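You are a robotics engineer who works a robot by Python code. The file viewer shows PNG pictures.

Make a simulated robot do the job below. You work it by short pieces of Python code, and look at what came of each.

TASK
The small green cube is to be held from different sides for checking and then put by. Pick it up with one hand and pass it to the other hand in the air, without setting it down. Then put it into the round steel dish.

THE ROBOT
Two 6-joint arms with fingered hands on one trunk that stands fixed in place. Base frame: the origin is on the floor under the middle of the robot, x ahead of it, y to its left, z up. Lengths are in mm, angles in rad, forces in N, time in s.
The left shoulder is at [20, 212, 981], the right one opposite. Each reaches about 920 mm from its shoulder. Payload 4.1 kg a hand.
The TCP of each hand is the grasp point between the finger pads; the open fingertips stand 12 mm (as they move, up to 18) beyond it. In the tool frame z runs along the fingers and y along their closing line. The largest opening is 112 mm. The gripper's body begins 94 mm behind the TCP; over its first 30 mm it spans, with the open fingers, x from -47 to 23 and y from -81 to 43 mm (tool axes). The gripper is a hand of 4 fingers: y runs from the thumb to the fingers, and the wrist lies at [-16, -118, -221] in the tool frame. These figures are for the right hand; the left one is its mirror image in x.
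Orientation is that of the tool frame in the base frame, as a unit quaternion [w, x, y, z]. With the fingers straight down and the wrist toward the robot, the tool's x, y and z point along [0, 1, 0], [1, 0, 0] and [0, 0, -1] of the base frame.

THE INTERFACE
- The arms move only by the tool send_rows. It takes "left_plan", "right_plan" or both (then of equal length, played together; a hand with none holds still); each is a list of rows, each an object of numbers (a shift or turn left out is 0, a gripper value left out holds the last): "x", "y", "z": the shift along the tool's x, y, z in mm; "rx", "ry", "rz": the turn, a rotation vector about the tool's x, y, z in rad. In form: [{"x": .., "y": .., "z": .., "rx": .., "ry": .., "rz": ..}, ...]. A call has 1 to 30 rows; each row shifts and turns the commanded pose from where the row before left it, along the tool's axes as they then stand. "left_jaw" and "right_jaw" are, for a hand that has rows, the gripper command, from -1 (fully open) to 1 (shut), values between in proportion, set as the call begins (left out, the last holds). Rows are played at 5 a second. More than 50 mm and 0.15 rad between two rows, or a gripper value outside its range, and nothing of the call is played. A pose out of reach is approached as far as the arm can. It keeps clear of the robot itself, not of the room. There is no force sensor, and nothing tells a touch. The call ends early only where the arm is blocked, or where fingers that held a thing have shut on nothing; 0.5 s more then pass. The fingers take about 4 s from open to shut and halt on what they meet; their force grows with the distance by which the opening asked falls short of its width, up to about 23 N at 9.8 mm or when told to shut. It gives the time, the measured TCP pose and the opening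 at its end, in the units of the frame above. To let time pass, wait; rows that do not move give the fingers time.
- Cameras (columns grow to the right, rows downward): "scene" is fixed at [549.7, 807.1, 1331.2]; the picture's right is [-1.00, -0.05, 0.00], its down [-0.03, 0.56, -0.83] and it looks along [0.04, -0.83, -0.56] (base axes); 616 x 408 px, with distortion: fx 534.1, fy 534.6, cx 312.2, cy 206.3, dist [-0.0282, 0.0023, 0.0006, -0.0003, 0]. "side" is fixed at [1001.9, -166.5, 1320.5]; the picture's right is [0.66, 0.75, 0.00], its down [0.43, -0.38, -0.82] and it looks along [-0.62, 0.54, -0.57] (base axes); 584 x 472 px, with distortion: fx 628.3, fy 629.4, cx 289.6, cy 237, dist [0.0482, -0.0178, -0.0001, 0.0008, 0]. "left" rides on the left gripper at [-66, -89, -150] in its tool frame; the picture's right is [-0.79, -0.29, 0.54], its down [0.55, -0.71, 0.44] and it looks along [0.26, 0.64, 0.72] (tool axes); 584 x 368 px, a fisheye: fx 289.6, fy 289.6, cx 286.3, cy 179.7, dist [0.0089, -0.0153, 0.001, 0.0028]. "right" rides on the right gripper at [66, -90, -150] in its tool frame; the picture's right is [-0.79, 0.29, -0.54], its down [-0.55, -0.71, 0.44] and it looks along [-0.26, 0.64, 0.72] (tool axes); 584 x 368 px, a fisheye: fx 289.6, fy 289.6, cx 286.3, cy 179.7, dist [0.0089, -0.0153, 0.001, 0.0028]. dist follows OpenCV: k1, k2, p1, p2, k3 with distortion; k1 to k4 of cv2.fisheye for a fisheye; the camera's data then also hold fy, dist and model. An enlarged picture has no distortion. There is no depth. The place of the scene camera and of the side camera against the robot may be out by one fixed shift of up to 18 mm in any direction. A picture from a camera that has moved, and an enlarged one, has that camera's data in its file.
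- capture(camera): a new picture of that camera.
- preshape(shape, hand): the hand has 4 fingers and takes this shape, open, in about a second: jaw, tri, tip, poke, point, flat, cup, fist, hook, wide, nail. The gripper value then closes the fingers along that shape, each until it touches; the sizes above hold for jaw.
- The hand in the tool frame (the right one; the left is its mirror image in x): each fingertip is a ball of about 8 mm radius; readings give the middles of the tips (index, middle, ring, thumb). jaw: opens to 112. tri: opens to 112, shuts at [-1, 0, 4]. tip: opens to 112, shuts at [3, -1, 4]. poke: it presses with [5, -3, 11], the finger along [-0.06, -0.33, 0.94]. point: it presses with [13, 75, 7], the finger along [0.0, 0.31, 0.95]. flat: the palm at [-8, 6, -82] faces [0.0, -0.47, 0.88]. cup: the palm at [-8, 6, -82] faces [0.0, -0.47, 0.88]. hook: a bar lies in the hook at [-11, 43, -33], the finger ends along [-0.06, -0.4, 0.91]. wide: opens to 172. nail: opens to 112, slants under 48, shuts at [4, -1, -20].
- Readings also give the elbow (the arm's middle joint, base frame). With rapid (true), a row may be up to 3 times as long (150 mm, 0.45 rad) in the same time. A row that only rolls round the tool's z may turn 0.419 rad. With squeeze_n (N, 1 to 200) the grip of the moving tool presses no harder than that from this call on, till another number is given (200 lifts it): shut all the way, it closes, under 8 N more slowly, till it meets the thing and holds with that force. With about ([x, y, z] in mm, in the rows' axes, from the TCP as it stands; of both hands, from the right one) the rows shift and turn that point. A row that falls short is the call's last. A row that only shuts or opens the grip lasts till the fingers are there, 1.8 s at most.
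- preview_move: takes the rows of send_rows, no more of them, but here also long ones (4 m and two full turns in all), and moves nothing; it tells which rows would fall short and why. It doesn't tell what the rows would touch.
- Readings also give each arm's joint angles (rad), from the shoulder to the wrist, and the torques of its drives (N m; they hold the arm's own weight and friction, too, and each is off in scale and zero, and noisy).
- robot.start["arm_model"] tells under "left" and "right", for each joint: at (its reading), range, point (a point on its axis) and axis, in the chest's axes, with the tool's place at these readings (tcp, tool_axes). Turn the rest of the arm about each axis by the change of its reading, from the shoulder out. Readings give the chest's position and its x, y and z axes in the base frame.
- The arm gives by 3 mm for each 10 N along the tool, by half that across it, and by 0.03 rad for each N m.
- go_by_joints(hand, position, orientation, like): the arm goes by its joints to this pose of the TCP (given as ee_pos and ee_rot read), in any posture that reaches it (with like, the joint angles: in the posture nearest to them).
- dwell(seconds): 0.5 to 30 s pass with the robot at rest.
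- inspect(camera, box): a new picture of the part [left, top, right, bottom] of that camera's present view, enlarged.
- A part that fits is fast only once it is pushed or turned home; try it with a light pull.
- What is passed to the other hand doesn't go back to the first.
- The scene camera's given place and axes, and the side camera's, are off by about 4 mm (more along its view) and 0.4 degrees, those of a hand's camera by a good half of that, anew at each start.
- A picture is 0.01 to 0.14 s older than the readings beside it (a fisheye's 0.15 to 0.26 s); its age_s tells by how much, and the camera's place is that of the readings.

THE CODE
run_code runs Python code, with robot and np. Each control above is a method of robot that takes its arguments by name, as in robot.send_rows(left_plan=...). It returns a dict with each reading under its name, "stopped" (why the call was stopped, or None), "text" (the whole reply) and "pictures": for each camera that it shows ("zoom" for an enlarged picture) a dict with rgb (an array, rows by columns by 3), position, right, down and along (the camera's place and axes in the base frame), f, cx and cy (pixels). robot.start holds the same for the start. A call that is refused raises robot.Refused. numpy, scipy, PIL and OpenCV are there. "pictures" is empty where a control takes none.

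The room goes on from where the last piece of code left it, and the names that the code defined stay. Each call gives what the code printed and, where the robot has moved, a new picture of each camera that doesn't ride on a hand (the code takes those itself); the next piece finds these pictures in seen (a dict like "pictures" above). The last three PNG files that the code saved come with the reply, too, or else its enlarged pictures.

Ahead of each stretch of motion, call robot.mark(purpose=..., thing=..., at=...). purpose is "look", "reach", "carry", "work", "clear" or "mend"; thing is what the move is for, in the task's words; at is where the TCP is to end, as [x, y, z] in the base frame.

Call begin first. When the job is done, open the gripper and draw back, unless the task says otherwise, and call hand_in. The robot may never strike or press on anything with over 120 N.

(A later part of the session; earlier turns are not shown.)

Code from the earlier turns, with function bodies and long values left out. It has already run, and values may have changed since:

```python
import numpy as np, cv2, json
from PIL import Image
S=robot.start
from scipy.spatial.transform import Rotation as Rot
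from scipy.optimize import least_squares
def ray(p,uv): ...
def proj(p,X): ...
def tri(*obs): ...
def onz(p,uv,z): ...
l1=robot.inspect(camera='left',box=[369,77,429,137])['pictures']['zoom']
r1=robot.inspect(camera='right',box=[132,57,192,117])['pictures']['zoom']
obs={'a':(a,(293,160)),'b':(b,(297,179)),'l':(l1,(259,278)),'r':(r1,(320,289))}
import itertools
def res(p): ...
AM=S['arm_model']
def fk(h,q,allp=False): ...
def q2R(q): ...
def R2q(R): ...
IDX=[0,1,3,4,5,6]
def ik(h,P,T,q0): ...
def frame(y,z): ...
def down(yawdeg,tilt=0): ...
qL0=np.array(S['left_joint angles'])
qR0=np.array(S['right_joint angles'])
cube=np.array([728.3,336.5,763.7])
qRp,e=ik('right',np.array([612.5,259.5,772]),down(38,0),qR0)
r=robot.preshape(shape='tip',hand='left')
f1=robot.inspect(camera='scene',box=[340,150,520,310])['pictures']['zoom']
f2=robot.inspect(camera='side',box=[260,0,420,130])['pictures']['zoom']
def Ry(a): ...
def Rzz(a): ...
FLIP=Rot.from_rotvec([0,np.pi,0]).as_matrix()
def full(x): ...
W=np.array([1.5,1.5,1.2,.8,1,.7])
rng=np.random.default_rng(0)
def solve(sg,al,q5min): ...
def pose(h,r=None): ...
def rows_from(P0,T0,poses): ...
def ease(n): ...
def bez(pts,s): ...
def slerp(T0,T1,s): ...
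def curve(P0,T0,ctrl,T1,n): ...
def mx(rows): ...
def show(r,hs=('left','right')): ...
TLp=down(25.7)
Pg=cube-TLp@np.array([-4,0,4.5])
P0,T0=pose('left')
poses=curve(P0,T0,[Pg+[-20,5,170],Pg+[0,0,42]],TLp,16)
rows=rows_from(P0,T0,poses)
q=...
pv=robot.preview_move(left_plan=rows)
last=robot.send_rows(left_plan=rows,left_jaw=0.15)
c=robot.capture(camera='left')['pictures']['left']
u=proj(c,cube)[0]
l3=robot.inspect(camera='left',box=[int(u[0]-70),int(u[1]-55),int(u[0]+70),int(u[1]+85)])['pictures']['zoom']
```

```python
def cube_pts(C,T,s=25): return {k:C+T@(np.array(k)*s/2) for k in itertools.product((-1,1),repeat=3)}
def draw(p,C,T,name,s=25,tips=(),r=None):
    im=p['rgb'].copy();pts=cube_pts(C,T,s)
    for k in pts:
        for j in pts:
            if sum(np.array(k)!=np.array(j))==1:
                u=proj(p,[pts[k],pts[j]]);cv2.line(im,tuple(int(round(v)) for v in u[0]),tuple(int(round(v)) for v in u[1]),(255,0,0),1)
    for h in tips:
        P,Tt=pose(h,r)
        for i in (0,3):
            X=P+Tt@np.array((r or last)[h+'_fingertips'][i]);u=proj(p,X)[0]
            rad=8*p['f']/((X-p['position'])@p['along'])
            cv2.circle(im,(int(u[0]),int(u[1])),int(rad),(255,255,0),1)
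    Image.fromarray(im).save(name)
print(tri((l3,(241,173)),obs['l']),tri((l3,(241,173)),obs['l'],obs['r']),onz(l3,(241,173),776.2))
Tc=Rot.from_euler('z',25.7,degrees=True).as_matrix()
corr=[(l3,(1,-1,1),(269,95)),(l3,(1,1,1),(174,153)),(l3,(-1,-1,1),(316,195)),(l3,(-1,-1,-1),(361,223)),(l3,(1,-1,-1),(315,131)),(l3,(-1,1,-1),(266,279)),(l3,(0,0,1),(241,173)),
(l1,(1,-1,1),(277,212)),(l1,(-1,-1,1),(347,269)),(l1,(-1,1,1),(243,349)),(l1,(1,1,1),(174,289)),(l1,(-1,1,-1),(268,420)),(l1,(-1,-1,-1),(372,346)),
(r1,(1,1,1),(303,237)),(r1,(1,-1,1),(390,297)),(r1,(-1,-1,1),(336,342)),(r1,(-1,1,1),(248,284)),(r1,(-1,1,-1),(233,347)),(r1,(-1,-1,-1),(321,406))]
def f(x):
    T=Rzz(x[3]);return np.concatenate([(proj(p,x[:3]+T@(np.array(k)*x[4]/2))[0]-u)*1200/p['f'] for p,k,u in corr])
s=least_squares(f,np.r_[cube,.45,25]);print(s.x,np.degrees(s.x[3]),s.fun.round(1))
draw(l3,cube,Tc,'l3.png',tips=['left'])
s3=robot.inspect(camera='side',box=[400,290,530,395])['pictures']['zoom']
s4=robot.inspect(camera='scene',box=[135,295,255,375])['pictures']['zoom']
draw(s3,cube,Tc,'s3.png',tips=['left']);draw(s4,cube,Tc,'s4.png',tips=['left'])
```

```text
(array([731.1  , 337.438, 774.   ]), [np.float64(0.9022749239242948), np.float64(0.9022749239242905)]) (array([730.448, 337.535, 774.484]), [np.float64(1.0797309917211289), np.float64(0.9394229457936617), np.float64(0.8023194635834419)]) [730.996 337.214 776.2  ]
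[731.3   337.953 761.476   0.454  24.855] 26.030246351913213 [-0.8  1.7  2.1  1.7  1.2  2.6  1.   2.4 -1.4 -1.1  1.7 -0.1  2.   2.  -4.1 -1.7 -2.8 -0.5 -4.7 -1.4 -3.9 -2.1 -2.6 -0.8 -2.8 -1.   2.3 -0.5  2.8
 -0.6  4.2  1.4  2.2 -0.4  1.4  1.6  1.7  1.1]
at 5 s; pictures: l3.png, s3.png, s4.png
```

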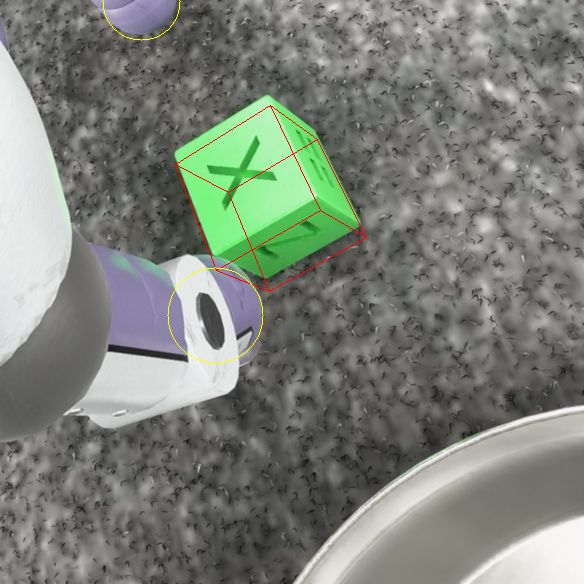

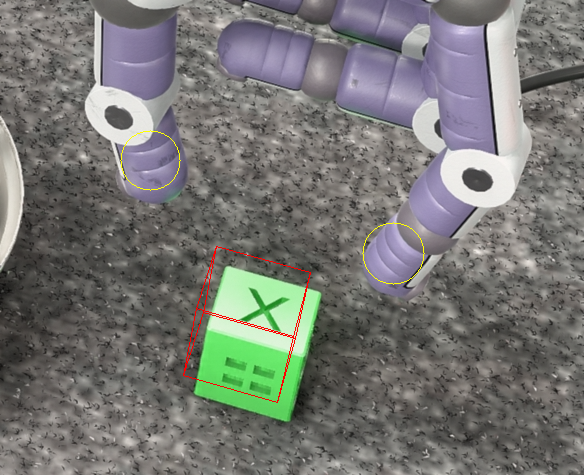

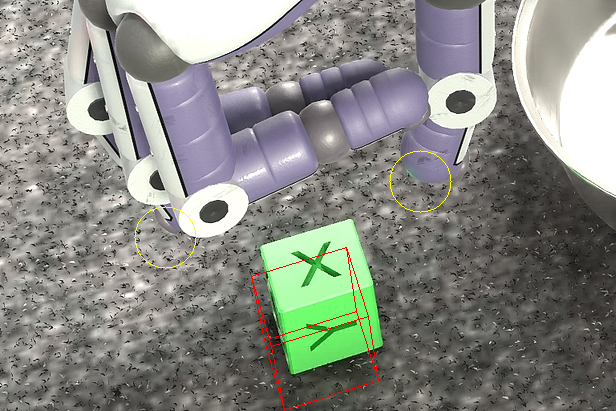

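```python
cube=np.array([730.6,337.2,762.8]);TLp=down(25.9)
Pg=cube-TLp@np.array([-4.2,-1.2,5.3])
P0,T0=pose('left')
rows=rows_from(P0,T0,curve(P0,T0,[Pg],TLp,6))
robot.mark(purpose='reach',thing='small green cube',at=Pg.round().tolist())
last=robot.send_rows(left_plan=rows);show(last,['left']);print(Pg)
if last['stopped'] is None and np.linalg.norm(pose('left')[0]-Pg)<2.5:
    last=robot.send_rows(left_plan=[{}],left_jaw=1,squeeze_n=10);show(last,['left']);print(last['text'][:200])
def zoom(cam,X,half,ref=None):
    p=ref or (S['pictures'][cam] if cam in('scene','side') else robot.capture(camera=cam)['pictures'][cam])
    u=proj(p,X)[0];Hh,Ww=p['rgb'].shape[:2]
    x0=int(np.clip(u[0]-half,0,Ww-2*half));y0=int(np.clip(u[1]-half,0,Hh-2*half))
    return robot.inspect(camera=cam,box=[x0,y0,x0+2*half,y0+2*half])['pictures']['zoom']
l4=zoom('left',cube,70);s3=zoom('side',cube+[0,0,10],45);s4=zoom('scene',cube+[0,0,10],40)
```

```text
t 6.3 stopped None
left [728.6, 340.5, 767.6] [0.002, 0.53, 0.848, -0.002] w 45.2 [[-8.5, 30.5, 4.7], [10.8, -16.1, -34.9], [26.7, -21.7, -45.9], [-0.9, -33.3, 3.1]] 
   q [0.133, 1.004, 0.0, 1.356, -1.487, 0.461, 1.51] [-7.85, -23.24, -0.36, -5.76, -0.74, -0.15, 0.04]
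[729.845 341.502 768.1  ]
t 8.0 stopped None
left [728.6, 340.4, 767.7] [0.0, 0.53, 0.848, -0.002] w 19.8 [[-6.1, 15.4, 5.6], [10.9, -18.7, -43.4], [27.2, -24.4, -54.7], [1.5, -19.9, 2.5]] 
   q [0.133, 1.004, 0.0, 1.356, -1.487, 0.461, 1.51] [-8.22, -23.16, -0.33, -6.12, -0.74, -0.07, 0.04]
time_s: 8.0
left_ee_pos: [728.6, 340.4, 767.7]
left_ee_rot: [0.0, 0.53, 0.848, -0.002]
left_width: 19.8
left_shape: tip
left_fingertips: [[-6.1, 15.4, 5.6], [10.9, -18.7, -43.4], [27.2, -24.4, -54.7],
at 8 s; pictures: scene, side, 028_zoom.png, 029_zoom.png, 030_zoom.png
```

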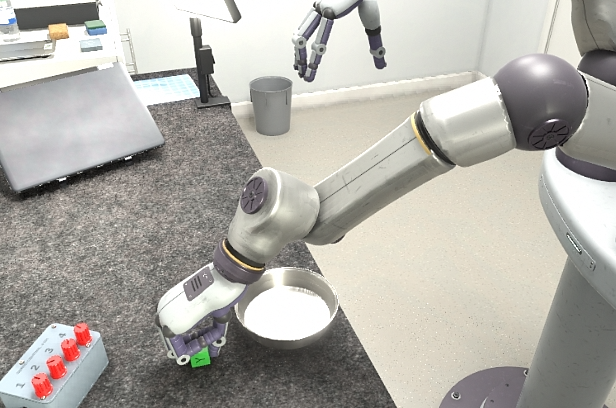

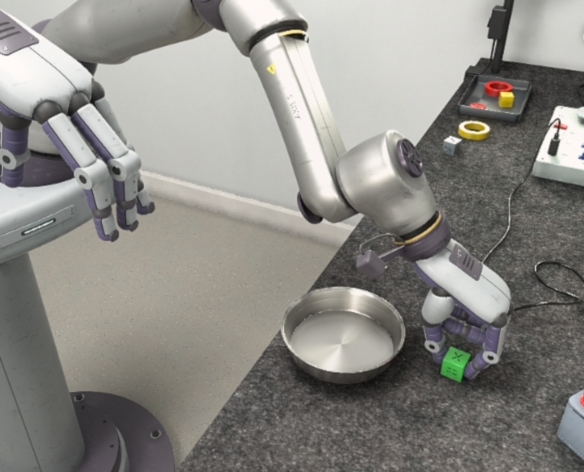

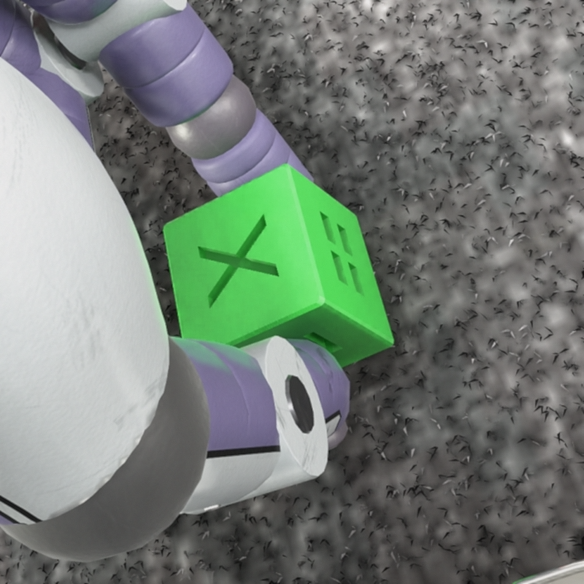

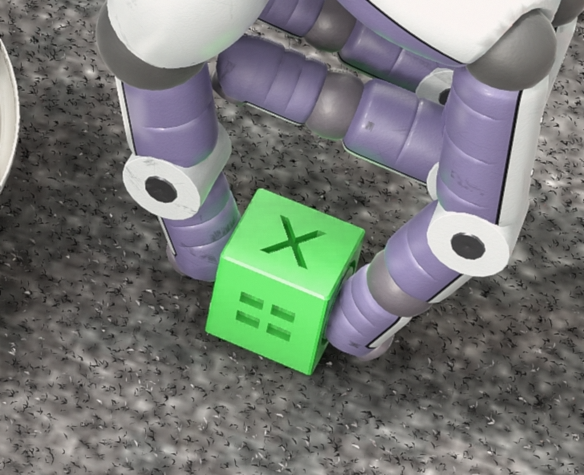

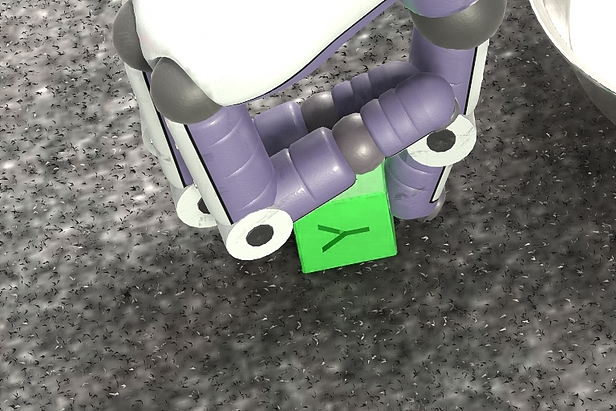

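```python
PL,TL=pose('left')
def fit_cube(corr,C0,T0,s=25,prior=None):
    def f(x):
        T=T0@Rot.from_rotvec(x[3:6]).as_matrix()
        out=[]
        for p,k,u in corr:
            X=x[:3]+T@(np.array(k)*s/2);out.append((proj(p,X)[0]-u)*((X-p['position'])@p['along'])/p['f'])
        return np.concatenate(out)
    so=least_squares(f,np.r_[C0,0,0,0]);return so.x[:3],T0@Rot.from_rotvec(so.x[3:]).as_matrix(),so.fun
corr=[(l4,(1,-1,1),(287,164)),(l4,(1,1,1),(163,225)),(l4,(-1,-1,1),(323,301)),(l4,(-1,-1,-1),(395,345)),(l4,(1,-1,-1),(356,217)),(l4,(0,0,1),(237,261))]
C,T,e=fit_cube(corr,cube,Tc,24.6);print(C,Rot.from_matrix(T).as_euler('zyx',degrees=True),e.round(1),TL.T@(C-PL))
corr2=[(s3,(-1,1,1),(259,188)),(s3,(1,1,1),(365,229)),(s3,(1,-1,1),(328,300)),(s3,(-1,-1,1),(219,256)),(s3,(-1,-1,-1),(205,331)),(s3,(1,-1,-1),(312,375))]
C2,T2,e=fit_cube(corr2,cube,Tc,24.6);print(C2,Rot.from_matrix(T2).as_euler('zyx',degrees=True),e.round(1))
# cube frame K in left tool axes
K=TL.T@frame(T[:,0],-T[:,2]);print(Rot.from_matrix(K).as_rotvec(degrees=True))
cL=np.array([-3,-2,4.5]);K=Rzz(np.radians(10))
H=np.array([605,150,970.])
for phL in (-25,-10,0,10):
    TLh=frame([np.cos(np.radians(phL)),0,np.sin(np.radians(-phL))],[0,-1,0]);PLh=H-TLh@cL
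    TRh=TLh@K@FLIP@Rzz(np.pi/2)
    qLh,el=ik('left',PLh,TLh,last['left_joint angles']);qRh,er=ik('right',H,TRh,[-.34,.87,0,1.29,.71,.91,1.49])
    print(phL,qLh.round(2),qRh.round(2),el,er,TRh[:,1])
```

```text
[727.402 336.854 765.706] [19.214  1.41  -0.037] [-0.  -0.2  0.1  0.1 -0.   0.  -0.1  0.1 -0.  -0.1  0.1 -0. ] [-2.658 -2.625  2.008]
[733.638 330.041 768.003] [16.95   0.443  1.346] [ 0.  -0.2 -0.  -0.1 -0.1 -0.   0.2  0.1  0.2  0.2 -0.2  0.1]
[1.129 0.641 6.773]
-25 [ 0.33  0.91  0.    1.81 -1.36 -1.44  1.43] [-0.37  0.89  0.    1.33  1.    0.52  0.76] 4.157994582718812e-13 2.6977912537860733e-13 [ 0.574 -0.    -0.819]
-10 [ 0.32  0.83  0.    1.89 -1.34 -1.28  1.64] [-0.38  0.92  0.    1.21  0.75  0.7   1.22] 1.7975423163212007e-13 2.938163433840994e-13 [ 0.342 -0.    -0.94 ]
0 [ 0.31  0.78  0.    1.92 -1.36 -1.16  1.81] [-0.38  0.96  0.    1.11  0.67  0.85  1.45] 1.2764077773163113e-13 1.8949280170374747e-11 [ 0.174 -0.    -0.985]
10 [ 0.3   0.74  0.    1.93 -1.41 -1.06  2.  ] [-0.37  1.01  0.    0.98  0.64  1.02  1.64] 1.9708612081620259e-13 2.854720615900123e-13 [ 0. -0. -1.]
at 8 s; pictures: none, as the robot has not moved
```

```python
cL=np.array([-2.7,-2.5,3.5]);K=Rzz(np.radians(8))
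phL=-8
TLh=frame([np.cos(np.radians(phL)),0,np.sin(np.radians(-phL))],[0,-1,0]);PLh=H-TLh@cL
TRh=TLh@K@FLIP@Rzz(np.pi/2)
qLp=np.array(last['left_joint angles'])
PL,TL=pose('left');PR,TR=pose('right')
qLp,_=ik('left',PL,TL,qLp)
qLh,el=ik('left',PLh,TLh,qLp)
qUp,_=ik('left',PL+[0,0,150],TL,qLp)
qU1,_=ik('left',PL+[0,0,10],TL,qLp);qUp=qLp+(qU1-qLp)*11
n=26
qs=[bez([qLp,qUp,qUp*.5+qLh*.5,qLh],s) for s in ease(n)]
posesL=[fk('left',q) for q in qs]
for q,(p,t) in zip(qs,posesL): print(p.round(),t[:,2].round(2),q[IDX].round(2),'cam',(p+t@[-66,-89,-150]).round(),'ring',(p+t@[45,30,-20]).round())
rowsL=rows_from(PL,TL,posesL)
PRpre=H-TRh@np.array([4,-1.5,4+60])
posesR=curve(PR,TR,[PRpre+[0,-50,10],PRpre],TRh,n)
q=qR0
for p,t in posesR:
    q,e=ik('right',p,t,q);print(p.round(),q[IDX].round(2))
rowsR=rows_from(PR,TR,posesR);print(mx(rowsL),mx(rowsR))
pv=robot.preview_move(left_plan=rowsL,right_plan=rowsR);print(pv)
```

```text
[729. 340. 769.] [-0. -0. -1.] [ 0.13  1.    1.36 -1.48  0.47  1.5 ] cam [678. 243. 920.] ring [736. 394. 789.]
[729. 340. 773.] [-0. -0. -1.] [ 0.12  1.    1.35 -1.46  0.47  1.49] cam [678. 243. 924.] ring [736. 394. 793.]
[729. 340. 779.] [-0.   -0.01 -1.  ] [ 0.12  0.99  1.35 -1.44  0.47  1.46] cam [678. 242. 930.] ring [736. 393. 799.]
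[729. 338. 786.] [ 0.   -0.01 -1.  ] [ 0.11  0.97  1.35 -1.4   0.47  1.44] cam [677. 242. 937.] ring [736. 392. 806.]
[729. 336. 794.] [ 0.   -0.02 -1.  ] [ 0.1   0.96  1.36 -1.37  0.47  1.41] cam [676. 242. 946.] ring [736. 390. 813.]
[729. 332. 802.] [ 0.01 -0.04 -1.  ] [ 0.1   0.95  1.36 -1.33  0.45  1.38] cam [674. 241. 955.] ring [737. 386. 820.]
[729. 326. 809.] [ 0.02 -0.07 -1.  ] [ 0.09  0.93  1.37 -1.3   0.43  1.35] cam [671. 240. 964.] ring [738. 380. 825.]
[730. 318. 815.] [ 0.03 -0.1  -0.99] [ 0.09  0.91  1.38 -1.27  0.39  1.33] cam [668. 238. 972.] ring [740. 373. 830.]
[731. 309. 821.] [ 0.05 -0.14 -0.99] [ 0.09  0.9   1.4  -1.24  0.34  1.31] cam [664. 237. 980.] ring [742. 364. 834.]
[733. 298. 826.] [ 0.08 -0.2  -0.98] [ 0.1   0.89  1.42 -1.22  0.27  1.31] cam [659. 236. 986.] ring [744. 353. 836.]
[734. 285. 831.] [ 0.1  -0.26 -0.96] [ 0.1   0.87  1.44 -1.2   0.19  1.31] cam [654. 236. 992.] ring [747. 341. 838.]
[735. 271. 835.] [ 0.13 -0.33 -0.93] [ 0.11  0.86  1.47 -1.19  0.09  1.31] cam [647. 236. 996.] ring [749. 326. 839.]
[734. 255. 841.] [ 0.15 -0.41 -0.9 ] [ 0.13  0.85  1.51 -1.19 -0.02  1.33] cam [ 638.  236. 1000.] ring [750. 310. 841.]
[730. 239. 847.] [ 0.17 -0.5  -0.85] [ 0.14  0.85  1.54 -1.19 -0.14  1.35] cam [ 629.  238. 1003.] ring [749. 293. 843.]
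[725. 222. 855.] [ 0.18 -0.58 -0.79] [ 0.16  0.84  1.58 -1.2  -0.26  1.38] cam [ 618.  240. 1006.] ring [746. 275. 846.]
[717. 206. 864.] [ 0.19 -0.67 -0.72] [ 0.18  0.84  1.62 -1.22 -0.39  1.42] cam [ 605.  244. 1009.] ring [740. 257. 850.]
[706. 191. 875.] [ 0.18 -0.75 -0.63] [ 0.2   0.83  1.66 -1.23 -0.52  1.45] cam [ 592.  249. 1011.] ring [731. 240. 856.]
[693. 179. 888.] [ 0.16 -0.83 -0.54] [ 0.22  0.83  1.71 -1.25 -0.65  1.49] cam [ 579.  256. 1014.] ring [720. 224. 864.]
[678. 168. 901.] [ 0.14 -0.89 -0.44] [ 0.24  0.83  1.74 -1.26 -0.77  1.52] cam [ 565.  263. 1016.] ring [708. 209. 874.]
[663. 161. 915.] [ 0.11 -0.93 -0.35] [ 0.25  0.82  1.78 -1.28 -0.89  1.56] cam [ 552.  271. 1017.] ring [695. 198. 884.]
[648. 156. 929.] [ 0.08 -0.96 -0.25] [ 0.27  0.82  1.81 -1.3  -0.99  1.59] cam [ 541.  279. 1019.] ring [681. 189. 895.]
[635. 154. 942.] [ 0.06 -0.98 -0.17] [ 0.29  0.82  1.84 -1.31 -1.08  1.62] cam [ 530.  287. 1020.] ring [669. 182. 905.]
[624. 153. 952.] [ 0.03 -0.99 -0.1 ] [ 0.3   0.82  1.86 -1.32 -1.15  1.64] cam [ 522.  294. 1020.] ring [659. 178. 914.]
[615. 153. 961.] [ 0.02 -1.   -0.05] [ 0.31  0.82  1.88 -1.33 -1.21  1.66] cam [ 516.  299. 1021.] ring [651. 175. 921.]
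[610. 153. 966.] [ 0.   -1.   -0.01] [ 0.31  0.82  1.89 -1.34 -1.24  1.67] cam [ 512.  302. 1021.] ring [646. 174. 926.]
[608. 154. 968.] [-0. -1. -0.] [ 0.31  0.82  1.89 -1.34 -1.25  1.67] cam [ 511.  303. 1021.] ring [644. 174. 927.]
[ 541.    1. 1048.] [-0.62  0.48  1.67 -0.65  0.63  0.57]
[ 542.    2. 1047.] [-0.62  0.49  1.65 -0.62  0.64  0.57]
[ 545.    3. 1044.] [-0.61  0.51  1.62 -0.58  0.65  0.56]
[ 548.    5. 1040.] [-0.6   0.53  1.58 -0.53  0.67  0.56]
[ 552.    8. 1036.] [-0.58  0.55  1.54 -0.47  0.7   0.57]
[ 556.   11. 1031.] [-0.57  0.58  1.49 -0.41  0.73  0.57]
[ 560.   14. 1025.] [-0.55  0.61  1.43 -0.34  0.76  0.58]
[ 565.   17. 1020.] [-0.53  0.64  1.38 -0.27  0.79  0.6 ]
[ 569.   21. 1014.] [-0.51  0.67  1.32 -0.2   0.83  0.63]
[ 574.   26. 1009.] [-0.48  0.71  1.27 -0.13  0.86  0.67]
[ 578.   30. 1003.] [-0.46  0.74  1.22 -0.06  0.89  0.71]
[583.  35. 998.] [-0.43  0.76  1.18  0.01  0.92  0.75]
[586.  40. 993.] [-0.41  0.79  1.15  0.08  0.93  0.81]
[590.  45. 988.] [-0.39  0.81  1.13  0.15  0.95  0.86]
[592.  50. 984.] [-0.37  0.82  1.12  0.22  0.95  0.91]
[595.  55. 981.] [-0.35  0.84  1.12  0.28  0.94  0.96]
[597.  59. 978.] [-0.33  0.85  1.13  0.35  0.93  1.01]
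[598.  64. 975.] [-0.32  0.85  1.14  0.41  0.92  1.06]
[600.  69. 973.] [-0.31  0.86  1.16  0.48  0.9   1.1 ]
[600.  73. 971.] [-0.3   0.86  1.18  0.54  0.88  1.13]
[601.  76. 970.] [-0.29  0.86  1.2   0.59  0.86  1.15]
[601.  80. 969.] [-0.29  0.86  1.22  0.64  0.84  1.17]
[601.  82. 968.] [-0.28  0.86  1.24  0.68  0.83  1.19]
[602.  84. 968.] [-0.28  0.86  1.25  0.71  0.81  1.2 ]
[602.  86. 968.] [-0.28  0.86  1.26  0.73  0.81  1.21]
[602.  86. 967.] [-0.28  0.86  1.27  0.74  0.8   1.21]
(np.float64(22.376003795724944), np.float64(0.12105352284363104)) (np.float64(8.426939067192501), np.float64(0.12523240737605118))
{'stopped': None, 'text': 'every row is in reach\nleft fingertips at the last pose, as now bent (base frame): [[623.0, 147.0, 976.0], [592.0, 196.0, 953.0], [589.0, 206.0, 937.0], [590.0, 149.0, 962.0]]\nright fingertips at the last pose, as now bent (base frame): [[630.0, 90.0, 911.0], [609.0, 89.0, 903.0], [587.0, 85.0, 897.0], [584.0, 87.0, 1029.0]]', 'every row is in reach': '', 'left fingertips at the last pose, as now bent (base frame)': [[623.0, 147.0, 976.0], [592.0, 196.0, 953.0], [589.0, 206.0, 937.0], [590.0, 149.0, 962.0]], 'right fingertips at the last pose, as now bent (base frame)': [[630.0, 90.0, 911.0], [609.0, 89.0, 903.0], [587.0, 85.0, 897.0], [584.0, 87.0, 1029.0]], 'pictures': {}}
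at 8 s; pictures: scene, side
```

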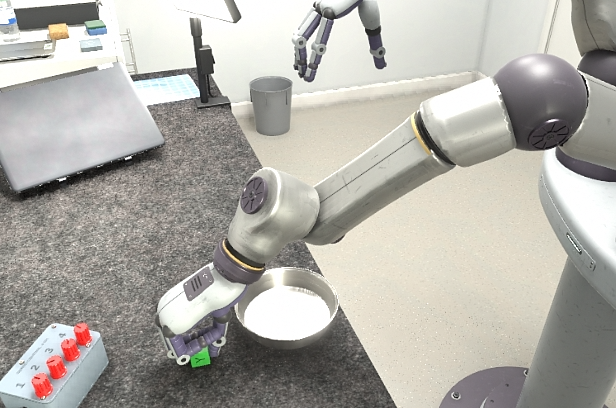

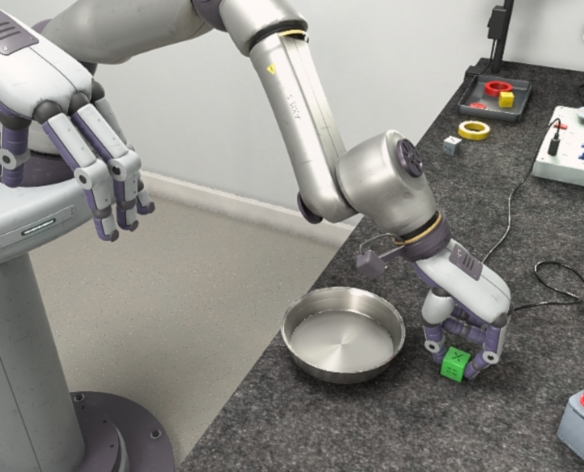

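```python
robot.mark(purpose='reach',thing='small green cube',at=H.round().tolist())
last=robot.preshape(shape='tip',hand='right');show(last)
if 17<last['left_width']<26:
    robot.mark(purpose='carry',thing='small green cube',at=PLh.round().tolist())
    last=robot.send_rows(left_plan=rowsL,right_plan=rowsR,right_jaw=0.12);show(last)
    print(PLh,R2q(TLh),PRpre,R2q(TRh))
    l5=zoom('left',H,70);r5=zoom('right',H,70);s5=zoom('side',H+[0,-20,0],75)
```

```text
t 8.9 stopped None
left [728.7, 340.4, 767.8] [0.0, 0.53, 0.848, -0.002] w 19.5 [[-6.1, 15.4, 5.6], [11.0, -19.9, -54.0], [28.0, -24.3, -63.2], [0.0, -21.6, 3.5]] 
   q [0.133, 1.004, 0.0, 1.356, -1.487, 0.461, 1.51] [-8.33, -23.0, -0.2, -6.13, -0.72, -0.08, 0.01]
right [540.3, 0.7, 1049.1] [0.0, 0.546, 0.838, 0.0] w 112.2 [[11.9, 63.3, 4.0], [-11.0, -14.3, -32.8], [-27.2, -17.9, -39.5], [0.0, -64.4, 1.0]] 
   q [-0.621, 0.48, 0.0, 1.67, -0.653, 0.628, 0.565] [-5.83, -15.07, 0.04, -5.82, -0.73, -0.88, -0.02]
t 14.5 stopped None
left [608.4, 152.4, 968.2] [0.533, 0.535, 0.465, -0.462] w 19.7 [[-6.1, 15.4, 5.6], [11.0, -20.1, -55.3], [28.0, -24.3, -63.2], [0.7, -21.6, 3.4]] 
   q [0.309, 0.819, 0.0, 1.89, -1.337, -1.246, 1.67] [-6.57, -19.62, -0.28, -4.17, -0.18, -1.36, -0.01]
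right [602.8, 84.8, 967.6] [0.7, -0.7, -0.099, -0.097] w 48.5 [[9.1, 32.1, 4.8], [-11.1, -16.6, -35.5], [-27.2, -21.0, -45.5], [-0.3, -34.6, 3.4]] 
   q [-0.278, 0.859, 0.0, 1.262, 0.738, 0.808, 1.208] [-7.85, -21.14, 0.33, -4.68, 0.31, 0.02, -0.16]
[607.851 153.5   967.674] [np.float64(0.5336602620019747), np.float64(0.5336602620019747), np.float64(0.46390378825784945), np.float64(-0.46390378825784945)] [601.568  86.    967.456] [np.float64(-0.7002252665996705), np.float64(0.7002252665996705), np.float64(0.09841024344762235), np.float64(0.09841024344762238)]
at 15 s; pictures: scene, side, 037_zoom.png, 039_zoom.png, 040_zoom.png
```

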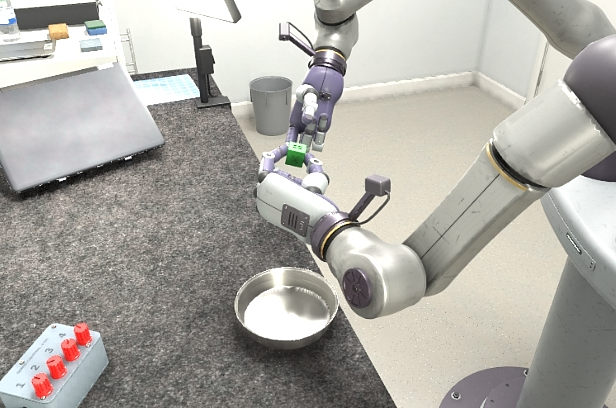

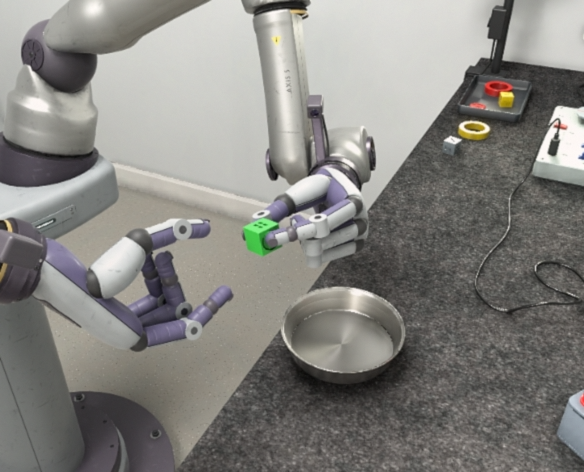

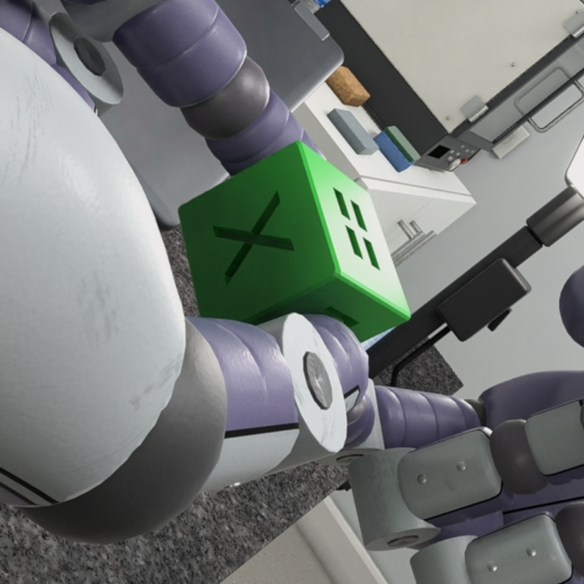

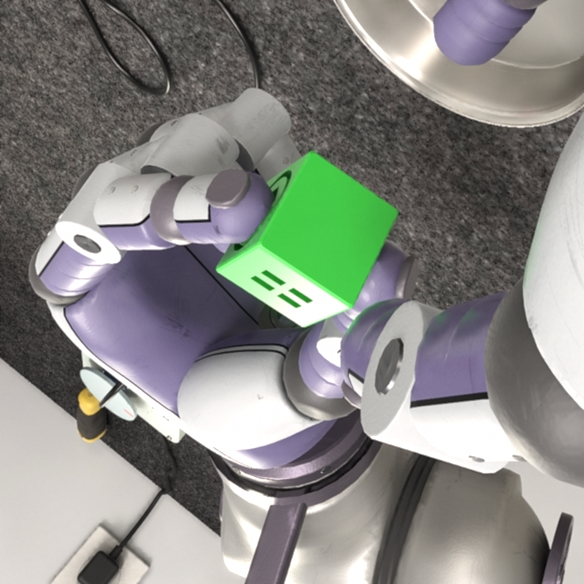

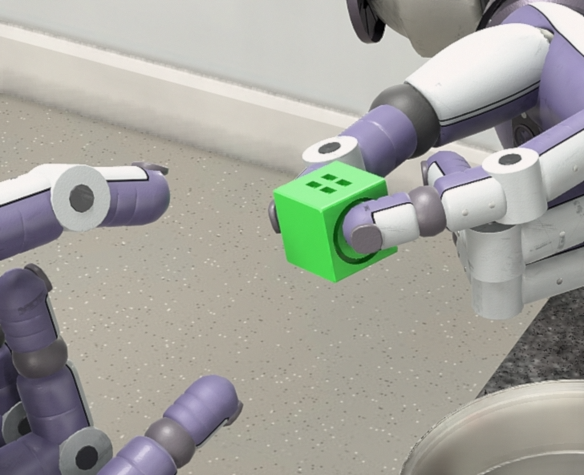

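```python
PL,TL=pose('left');PR,TR=pose('right')
T0=np.array([[1,0,0],[0,0,-1],[0,1,0]],float).T
cl=[(l5,(1,-1,1),(300,141)),(l5,(1,1,1),(178,208)),(l5,(-1,-1,1),(337,275)),(l5,(-1,-1,-1),(412,318)),(l5,(1,-1,-1),(368,191)),(l5,(0,0,1),(253,238))]
cr=[(r5,(1,1,-1),(312,151)),(r5,(-1,1,-1),(399,214)),(r5,(-1,-1,-1),(352,306)),(r5,(1,-1,-1),(258,241)),(r5,(1,-1,1),(216,271)),(r5,(-1,-1,1),(305,327))]
cs=[(s5,(-1,-1,-1),(273,190)),(s5,(1,-1,-1),(322,210)),(s5,(1,-1,1),(386,179)),(s5,(-1,-1,1),(337,161)),(s5,(-1,1,-1),(287,262)),(s5,(1,1,-1),(334,283))]
for n_,cc in (('l',cl),('r',cr),('s',cs),('lr',cl+cr)):
    C,T,e=fit_cube(cc,H,T0,24.6)
    print(n_,C,'inL',TL.T@(C-PL),'inR',TR.T@(C-PR),'rot vs R',Rot.from_matrix(TR.T@frame(T[:,1],T[:,2])).as_rotvec(degrees=True),abs(e).max().round(2))
Ch,Th=C,T
draw(l5,C,T,'l5.png',tips=['left','right']);draw(r5,C,T,'r5.png',tips=['left','right']);draw(s5,C,T,'s5.png',tips=['left','right'])
```

```text
l [605.851 149.96  971.494] inL [-3.632 -2.062  2.42 ] inR [ 4.186 -2.88  65.15 ] rot vs R [-0.046  0.962  2.876] 0.28
r [609.158 152.597 968.09 ] inL [ 0.216  0.735 -0.196] inR [ 6.438  1.301 67.779] rot vs R [1.611 0.123 4.987] 0.42
s [609.974 142.202 973.231] inL [-4.811  2.259 10.175] inR [ 8.605 -3.422 57.38 ] rot vs R [-0.194  1.     3.42 ] 0.22
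lr [609.473 145.816 970.591] inL [-2.249  1.395  6.573] inR [ 7.409 -1.019 60.996] rot vs R [0.105 0.116 3.553] 1.69
at 15 s; pictures: l5.png, r5.png, s5.png
```

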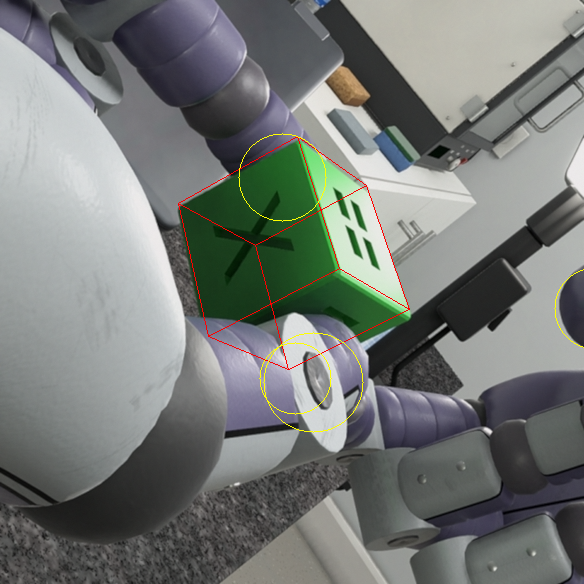

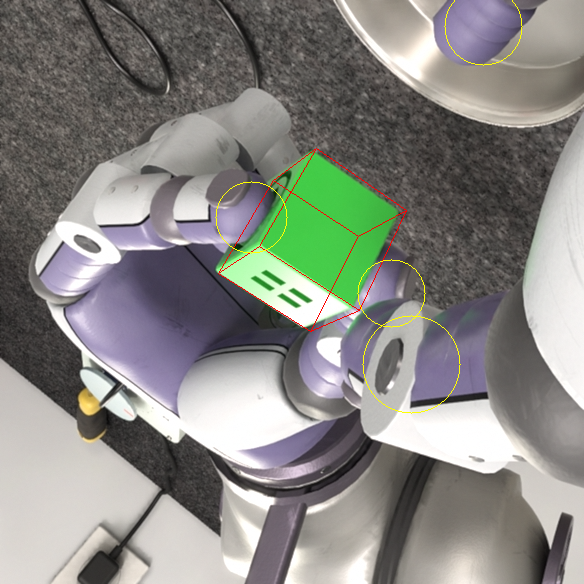

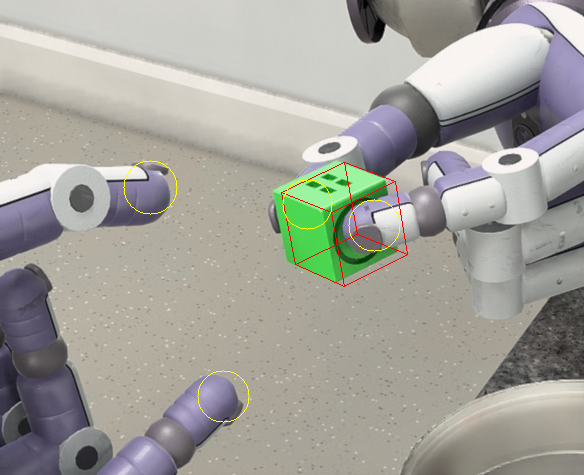

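```python
Cn=PR+TR@np.array([6.3,-1.5,62.5])
TRg=TR@Rzz(np.radians(9))
PRg=Cn-TRg@np.array([3.2,-2.0,4.5])
rows=rows_from(PR,TR,curve(PR,TR,[PRg-TRg[:,2]*25,PRg],TRg,8))
pv=robot.preview_move(right_plan=rows);print(pv['text'])
robot.mark(purpose='reach',thing='small green cube',at=PRg.round().tolist())
if 'every row is in reach' in pv['text']:
    last=robot.send_rows(right_plan=rows);show(last);print(PRg)
    l6=zoom('left',Cn,70);r6=zoom('right',Cn,70);s6=zoom('side',Cn,55);c6=zoom('scene',Cn,40)
    Image.fromarray(np.hstack([l6['rgb'],r6['rgb']])).save('lr.png');Image.fromarray(s6['rgb']).save('s6.png');Image.fromarray(c6['rgb']).save('c6.png')
```

```text
every row is in reach
right fingertips at the last pose, as now bent (base frame): [[617.0, 148.0, 938.0], [591.0, 108.0, 983.0], [575.0, 98.0, 986.0], [600.0, 146.0, 1002.0]]
t 16.3 stopped None
left [608.5, 152.5, 968.1] [0.533, 0.535, 0.466, -0.461] w 19.7 [[-6.1, 15.4, 5.6], [11.0, -20.1, -55.3], [28.0, -24.3, -63.2], [0.7, -21.6, 3.4]] 
   q [0.309, 0.819, 0.0, 1.89, -1.337, -1.246, 1.67] [-6.84, -19.68, -0.25, -4.02, -0.11, -1.38, -0.03]
right [603.5, 143.2, 968.7] [-0.705, 0.707, 0.047, 0.043] w 48.5 [[9.1, 32.1, 4.8], [-11.1, -16.6, -35.5], [-27.2, -21.0, -45.5], [-0.3, -34.6, 3.4]] 
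   q [-0.368, 0.963, 0.0, 1.086, 0.658, 0.904, 1.489] [-8.51, -22.72, 0.24, -4.27, 0.41, -0.31, -0.16]
[605.348 142.808 968.378]
at 16 s; pictures: scene, side, lr.png, s6.png, c6.png
```

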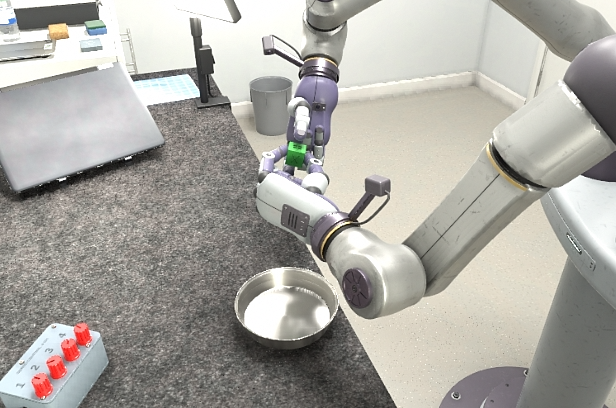

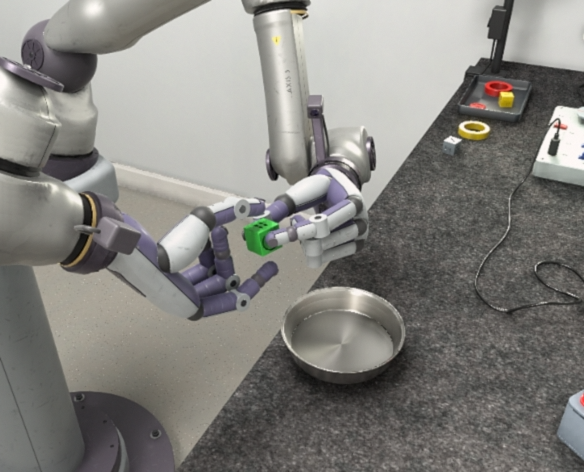

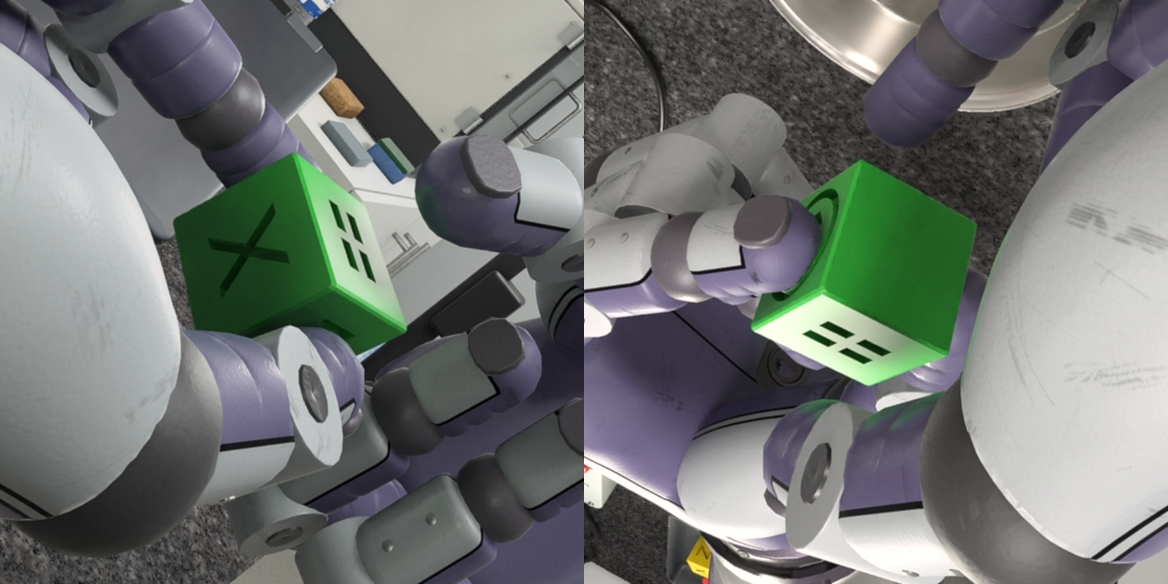

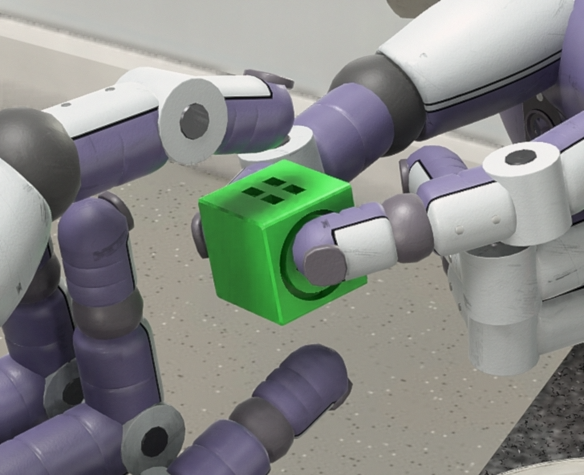

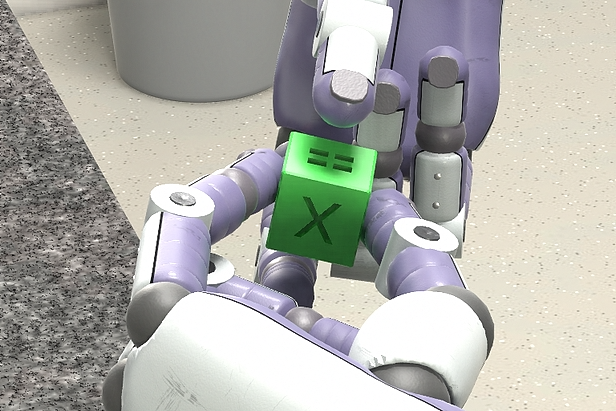

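```python
PR,TR=pose('right')
cl=[(l6,(1,-1,1),(295,152)),(l6,(1,1,1),(173,219)),(l6,(-1,-1,1),(332,287)),(l6,(-1,-1,-1),(407,330)),(l6,(1,-1,-1),(363,203)),(l6,(0,0,1),(248,250))]
cr=[(r6,(1,1,-1),(278,159)),(r6,(-1,1,-1),(393,224)),(r6,(-1,-1,-1),(364,353)),(r6,(1,-1,-1),(240,291)),(r6,(1,-1,1),(167,329)),(r6,(-1,-1,1),(286,386))]
cs=[(s6,(-1,-1,-1),(198,199)),(s6,(1,-1,-1),(264,225)),(s6,(1,-1,1),(352,183)),(s6,(-1,-1,1),(285,159)),(s6,(-1,1,-1),(217,296)),(s6,(1,1,-1),(281,325))]
cc=[(c6,(1,-1,-1),(290,131)),(c6,(-1,-1,-1),(378,150)),(c6,(-1,-1,1),(371,193)),(c6,(1,-1,1),(280,174)),(c6,(1,1,1),(265,248)),(c6,(-1,1,1),(354,267))]
fits={}
for n_,c_ in (('l',cl),('r',cr),('s',cs),('c',cc)):
    C,T,e=fit_cube(c_,Ch,Th,24.6);fits[n_]=(C,T);print(n_,C,TR.T@(C-PR),Rot.from_matrix(TR.T@frame(T[:,1],T[:,2])).as_rotvec(degrees=True),abs(e).max().round(2))
def rel(p,n_):
    C,T=fits[n_];q=dict(p);q['position']=p['position']-C;return q
X,e=tri((rel(l6,'l'),(468,190)),(rel(s6,'s'),(259,113)),(rel(c6,'c'),(344,97)));print('thumb',Th.T@X,TR.T@X,e)
X,e=tri((rel(r6,'r'),(320,107)),(rel(s6,'s'),(316,378)));print('index',Th.T@X,TR.T@X,e)
```

```text
l [606.419 149.766 971.209] [ 3.252 -2.134  6.542] [ 0.311  1.1   -5.904] 0.24
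r [608.815 153.87  969.722] [ 5.464 -0.365 10.638] [ 1.177  1.806 -5.247] 0.2
s [609.62 142.69 972.91] [ 6.602 -3.397 -0.557] [ 0.034  1.313 -5.452] 0.21
c [605.919 137.09  968.858] [ 2.383  0.166 -6.124] [-1.302  1.499 -4.302] 0.42
thumb [ -0.042 -32.156  -1.138] [ -2.902 -32.02   -1.268] [np.float64(1.522521806272687), np.float64(0.905801223704809), np.float64(0.6328571918746406)]
index [ 1.658 35.635  0.879] [ 4.819 35.343  1.014] [np.float64(0.4320253288135976), np.float64(0.4320253288135735)]
at 16 s; pictures: none, as the robot has not moved
```

```python
last=robot.send_rows(right_plan=[{}],right_jaw=1,squeeze_n=10);show(last)
l7=zoom('left',Cn,70);r7=zoom('right',Cn,70);s7=zoom('side',Cn,55);c7=zoom('scene',Cn,40)
Image.fromarray(np.hstack([l7['rgb'],r7['rgb']])).save('lr.png');Image.fromarray(s7['rgb']).save('s6.png');Image.fromarray(c7['rgb']).save('c6.png')
```

```text
t 18.2 stopped None
left [608.4, 152.2, 968.2] [0.533, 0.536, 0.465, -0.46] w 19.7 [[-6.1, 15.4, 5.6], [11.0, -20.1, -55.3], [28.0, -24.3, -63.2], [0.7, -21.6, 3.4]] 
   q [0.309, 0.819, 0.0, 1.89, -1.337, -1.246, 1.67] [-6.19, -19.38, -0.37, -3.8, 0.13, -1.14, -0.09]
right [603.8, 144.0, 968.9] [-0.705, 0.707, 0.043, 0.041] w 19.6 [[6.7, 14.7, 4.5], [-11.6, -20.2, -45.2], [-27.3, -24.0, -55.3], [-0.3, -20.4, 3.5]] 
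   q [-0.37, 0.967, 0.0, 1.077, 0.656, 0.911, 1.501] [-8.7, -23.22, 0.03, -4.6, 0.41, 0.03, -0.17]
at 18 s; pictures: scene, side, lr.png, s6.png, c6.png
```

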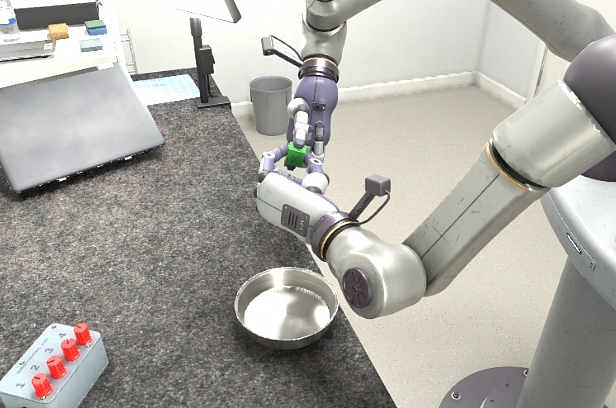

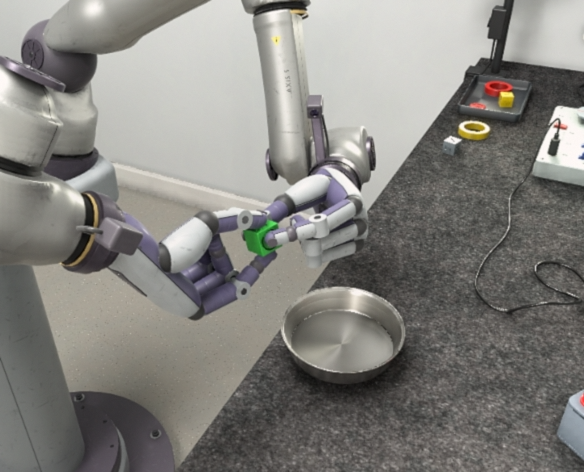

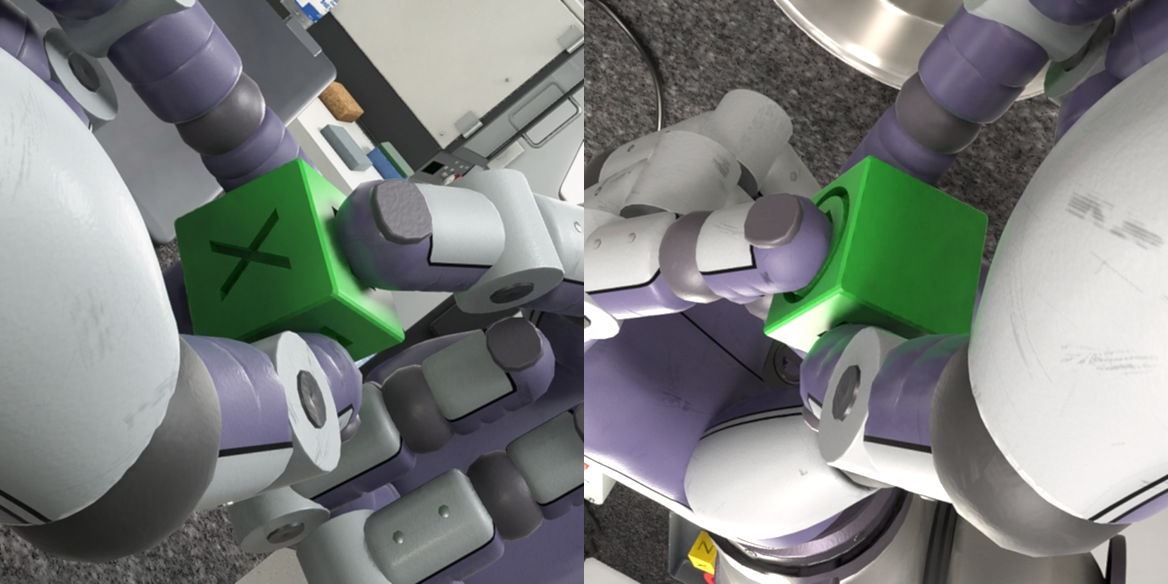

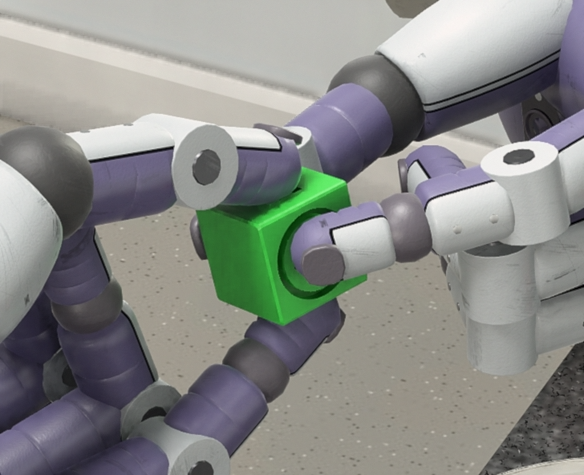

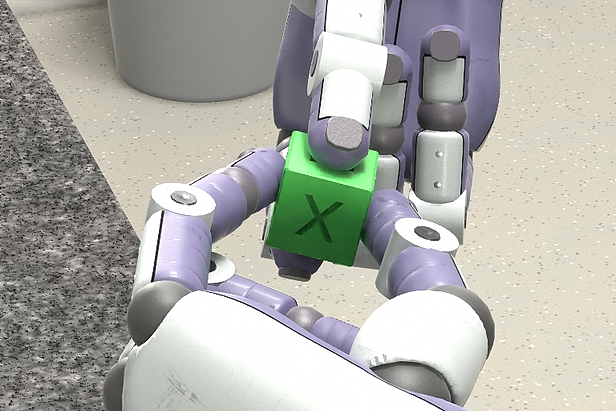

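```python
PL,TL=pose('left');q0=np.array(last['left_joint angles'])
goal=np.array([490,420,1010.])
def f(x):
    q=q0.copy();q[[0,1,3]]=x;return fk('left',q)[0]-goal
so=least_squares(f,q0[[0,1,3]]);qe=q0.copy();qe[[0,1,3]]=so.x
Pe,Te,pts=fk('left',qe,True);print(qe,Te,pts)
poses=curve(PL,TL,[PL-TL[:,2]*90,PL-TL[:,2]*170+[-20,0,10],goal],Te,14)
for p,t in poses[:6]: print((TL.T@(p-PL)).round(1),Rot.from_matrix(TL.T@t).as_rotvec(degrees=True).round(1))
rows=rows_from(PL,TL,poses);print(mx(rows))
pv=robot.preview_move(left_plan=rows);print(pv['text'])
robot.mark(purpose='clear',thing='small green cube',at=goal.tolist())
last=robot.send_rows(left_plan=[{}],left_jaw=0.1);show(last)
if 'every row is in reach' in pv['text'] and last['left_width']>38 and last['right_width']>17:
    last=robot.send_rows(left_plan=rows);show(last)
r8=zoom('right',Cn,70);s8=zoom('side',Cn,55);c8=zoom('scene',Cn,40)
```

```text
[ 0.845  0.388  0.     2.213 -1.337 -1.246  1.67 ] [[ 0.011  0.862  0.507]
 [ 0.109  0.503 -0.858]
 [-0.994  0.065 -0.089]] [array([ 20. , 157.3, 829.1]), array([ 19.978, 212.592, 980.503]), array([  48.042,  277.734, 1066.758]), array([ 135.805,  448.608, 1246.497]), array([ 187.152,  482.968, 1171.835]), array([ 276.127,  552.241, 1005.479]), array([ 340.774,  525.497, 1003.265])]
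[-0.  -0.  -3.9] [-0.4  0.1 -0.1]
[ -0.1  -0.2 -14.9] [-1.6  0.4 -0.3]
[ -0.6  -0.9 -31.5] [-3.5  0.9 -0.7]
[ -1.6  -2.6 -52.6] [-5.9  1.5 -1.2]
[ -3.7  -6.1 -76.9] [-8.7  2.2 -1.7]
[  -7.   -11.9 -103.4] [-11.7   3.   -2.3]
(np.float64(31.933427830328462), np.float64(0.05814540919149084))
every row is in reach
left fingertips at the last pose, as now bent (base frame): [[505.0, 423.0, 1015.0], [445.0, 458.0, 1001.0], [438.0, 465.0, 984.0], [474.0, 407.0, 1006.0]]
t 19.7 stopped None
left [608.5, 152.5, 968.1] [0.533, 0.535, 0.466, -0.461] w 50.2 [[-8.5, 32.8, 4.4], [11.3, -15.3, -36.1], [27.2, -21.8, -46.5], [-0.6, -34.0, 3.5]] 
   q [0.309, 0.819, 0.0, 1.89, -1.337, -1.246, 1.67] [-6.76, -19.59, -0.3, -3.91, -0.09, -1.4, -0.07]
right [603.7, 143.8, 969.1] [-0.705, 0.707, 0.044, 0.04] w 18.8 [[6.7, 14.7, 4.5], [-10.4, -19.2, -54.0], [-26.7, -24.0, -62.8], [-1.3, -19.9, 2.5]] 
   q [-0.37, 0.965, 0.0, 1.079, 0.656, 0.911, 1.499] [-8.7, -22.7, -0.15, -4.87, 0.43, -0.21, -0.03]
t 23.0 stopped None
left [489.2, 420.3, 1007.9] [0.598, 0.385, 0.628, -0.316] w 49.9 [[-8.5, 32.8, 4.4], [11.3, -15.3, -36.1], [27.7, -21.4, -45.0], [-0.6, -34.0, 3.5]] 
   q [0.85, 0.394, 0.0, 2.211, -1.339, -1.251, 1.669] [-4.39, -16.03, 0.01, -4.22, -0.03, -1.41, -0.06]
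right [603.7, 143.9, 969.1] [-0.705, 0.707, 0.044, 0.041] w 17.7 [[6.7, 14.7, 4.5], [-11.4, -20.2, -55.4], [-26.7, -24.0, -62.8], [-0.4, -21.6, 3.2]] 
   q [-0.37, 0.967, 0.0, 1.079, 0.656, 0.911, 1.499] [-8.66, -22.87, -0.37, -4.02, 0.34, -0.17, -0.13]
at 23 s; pictures: scene, side, 063_zoom.png, 064_zoom.png, 065_zoom.png
```

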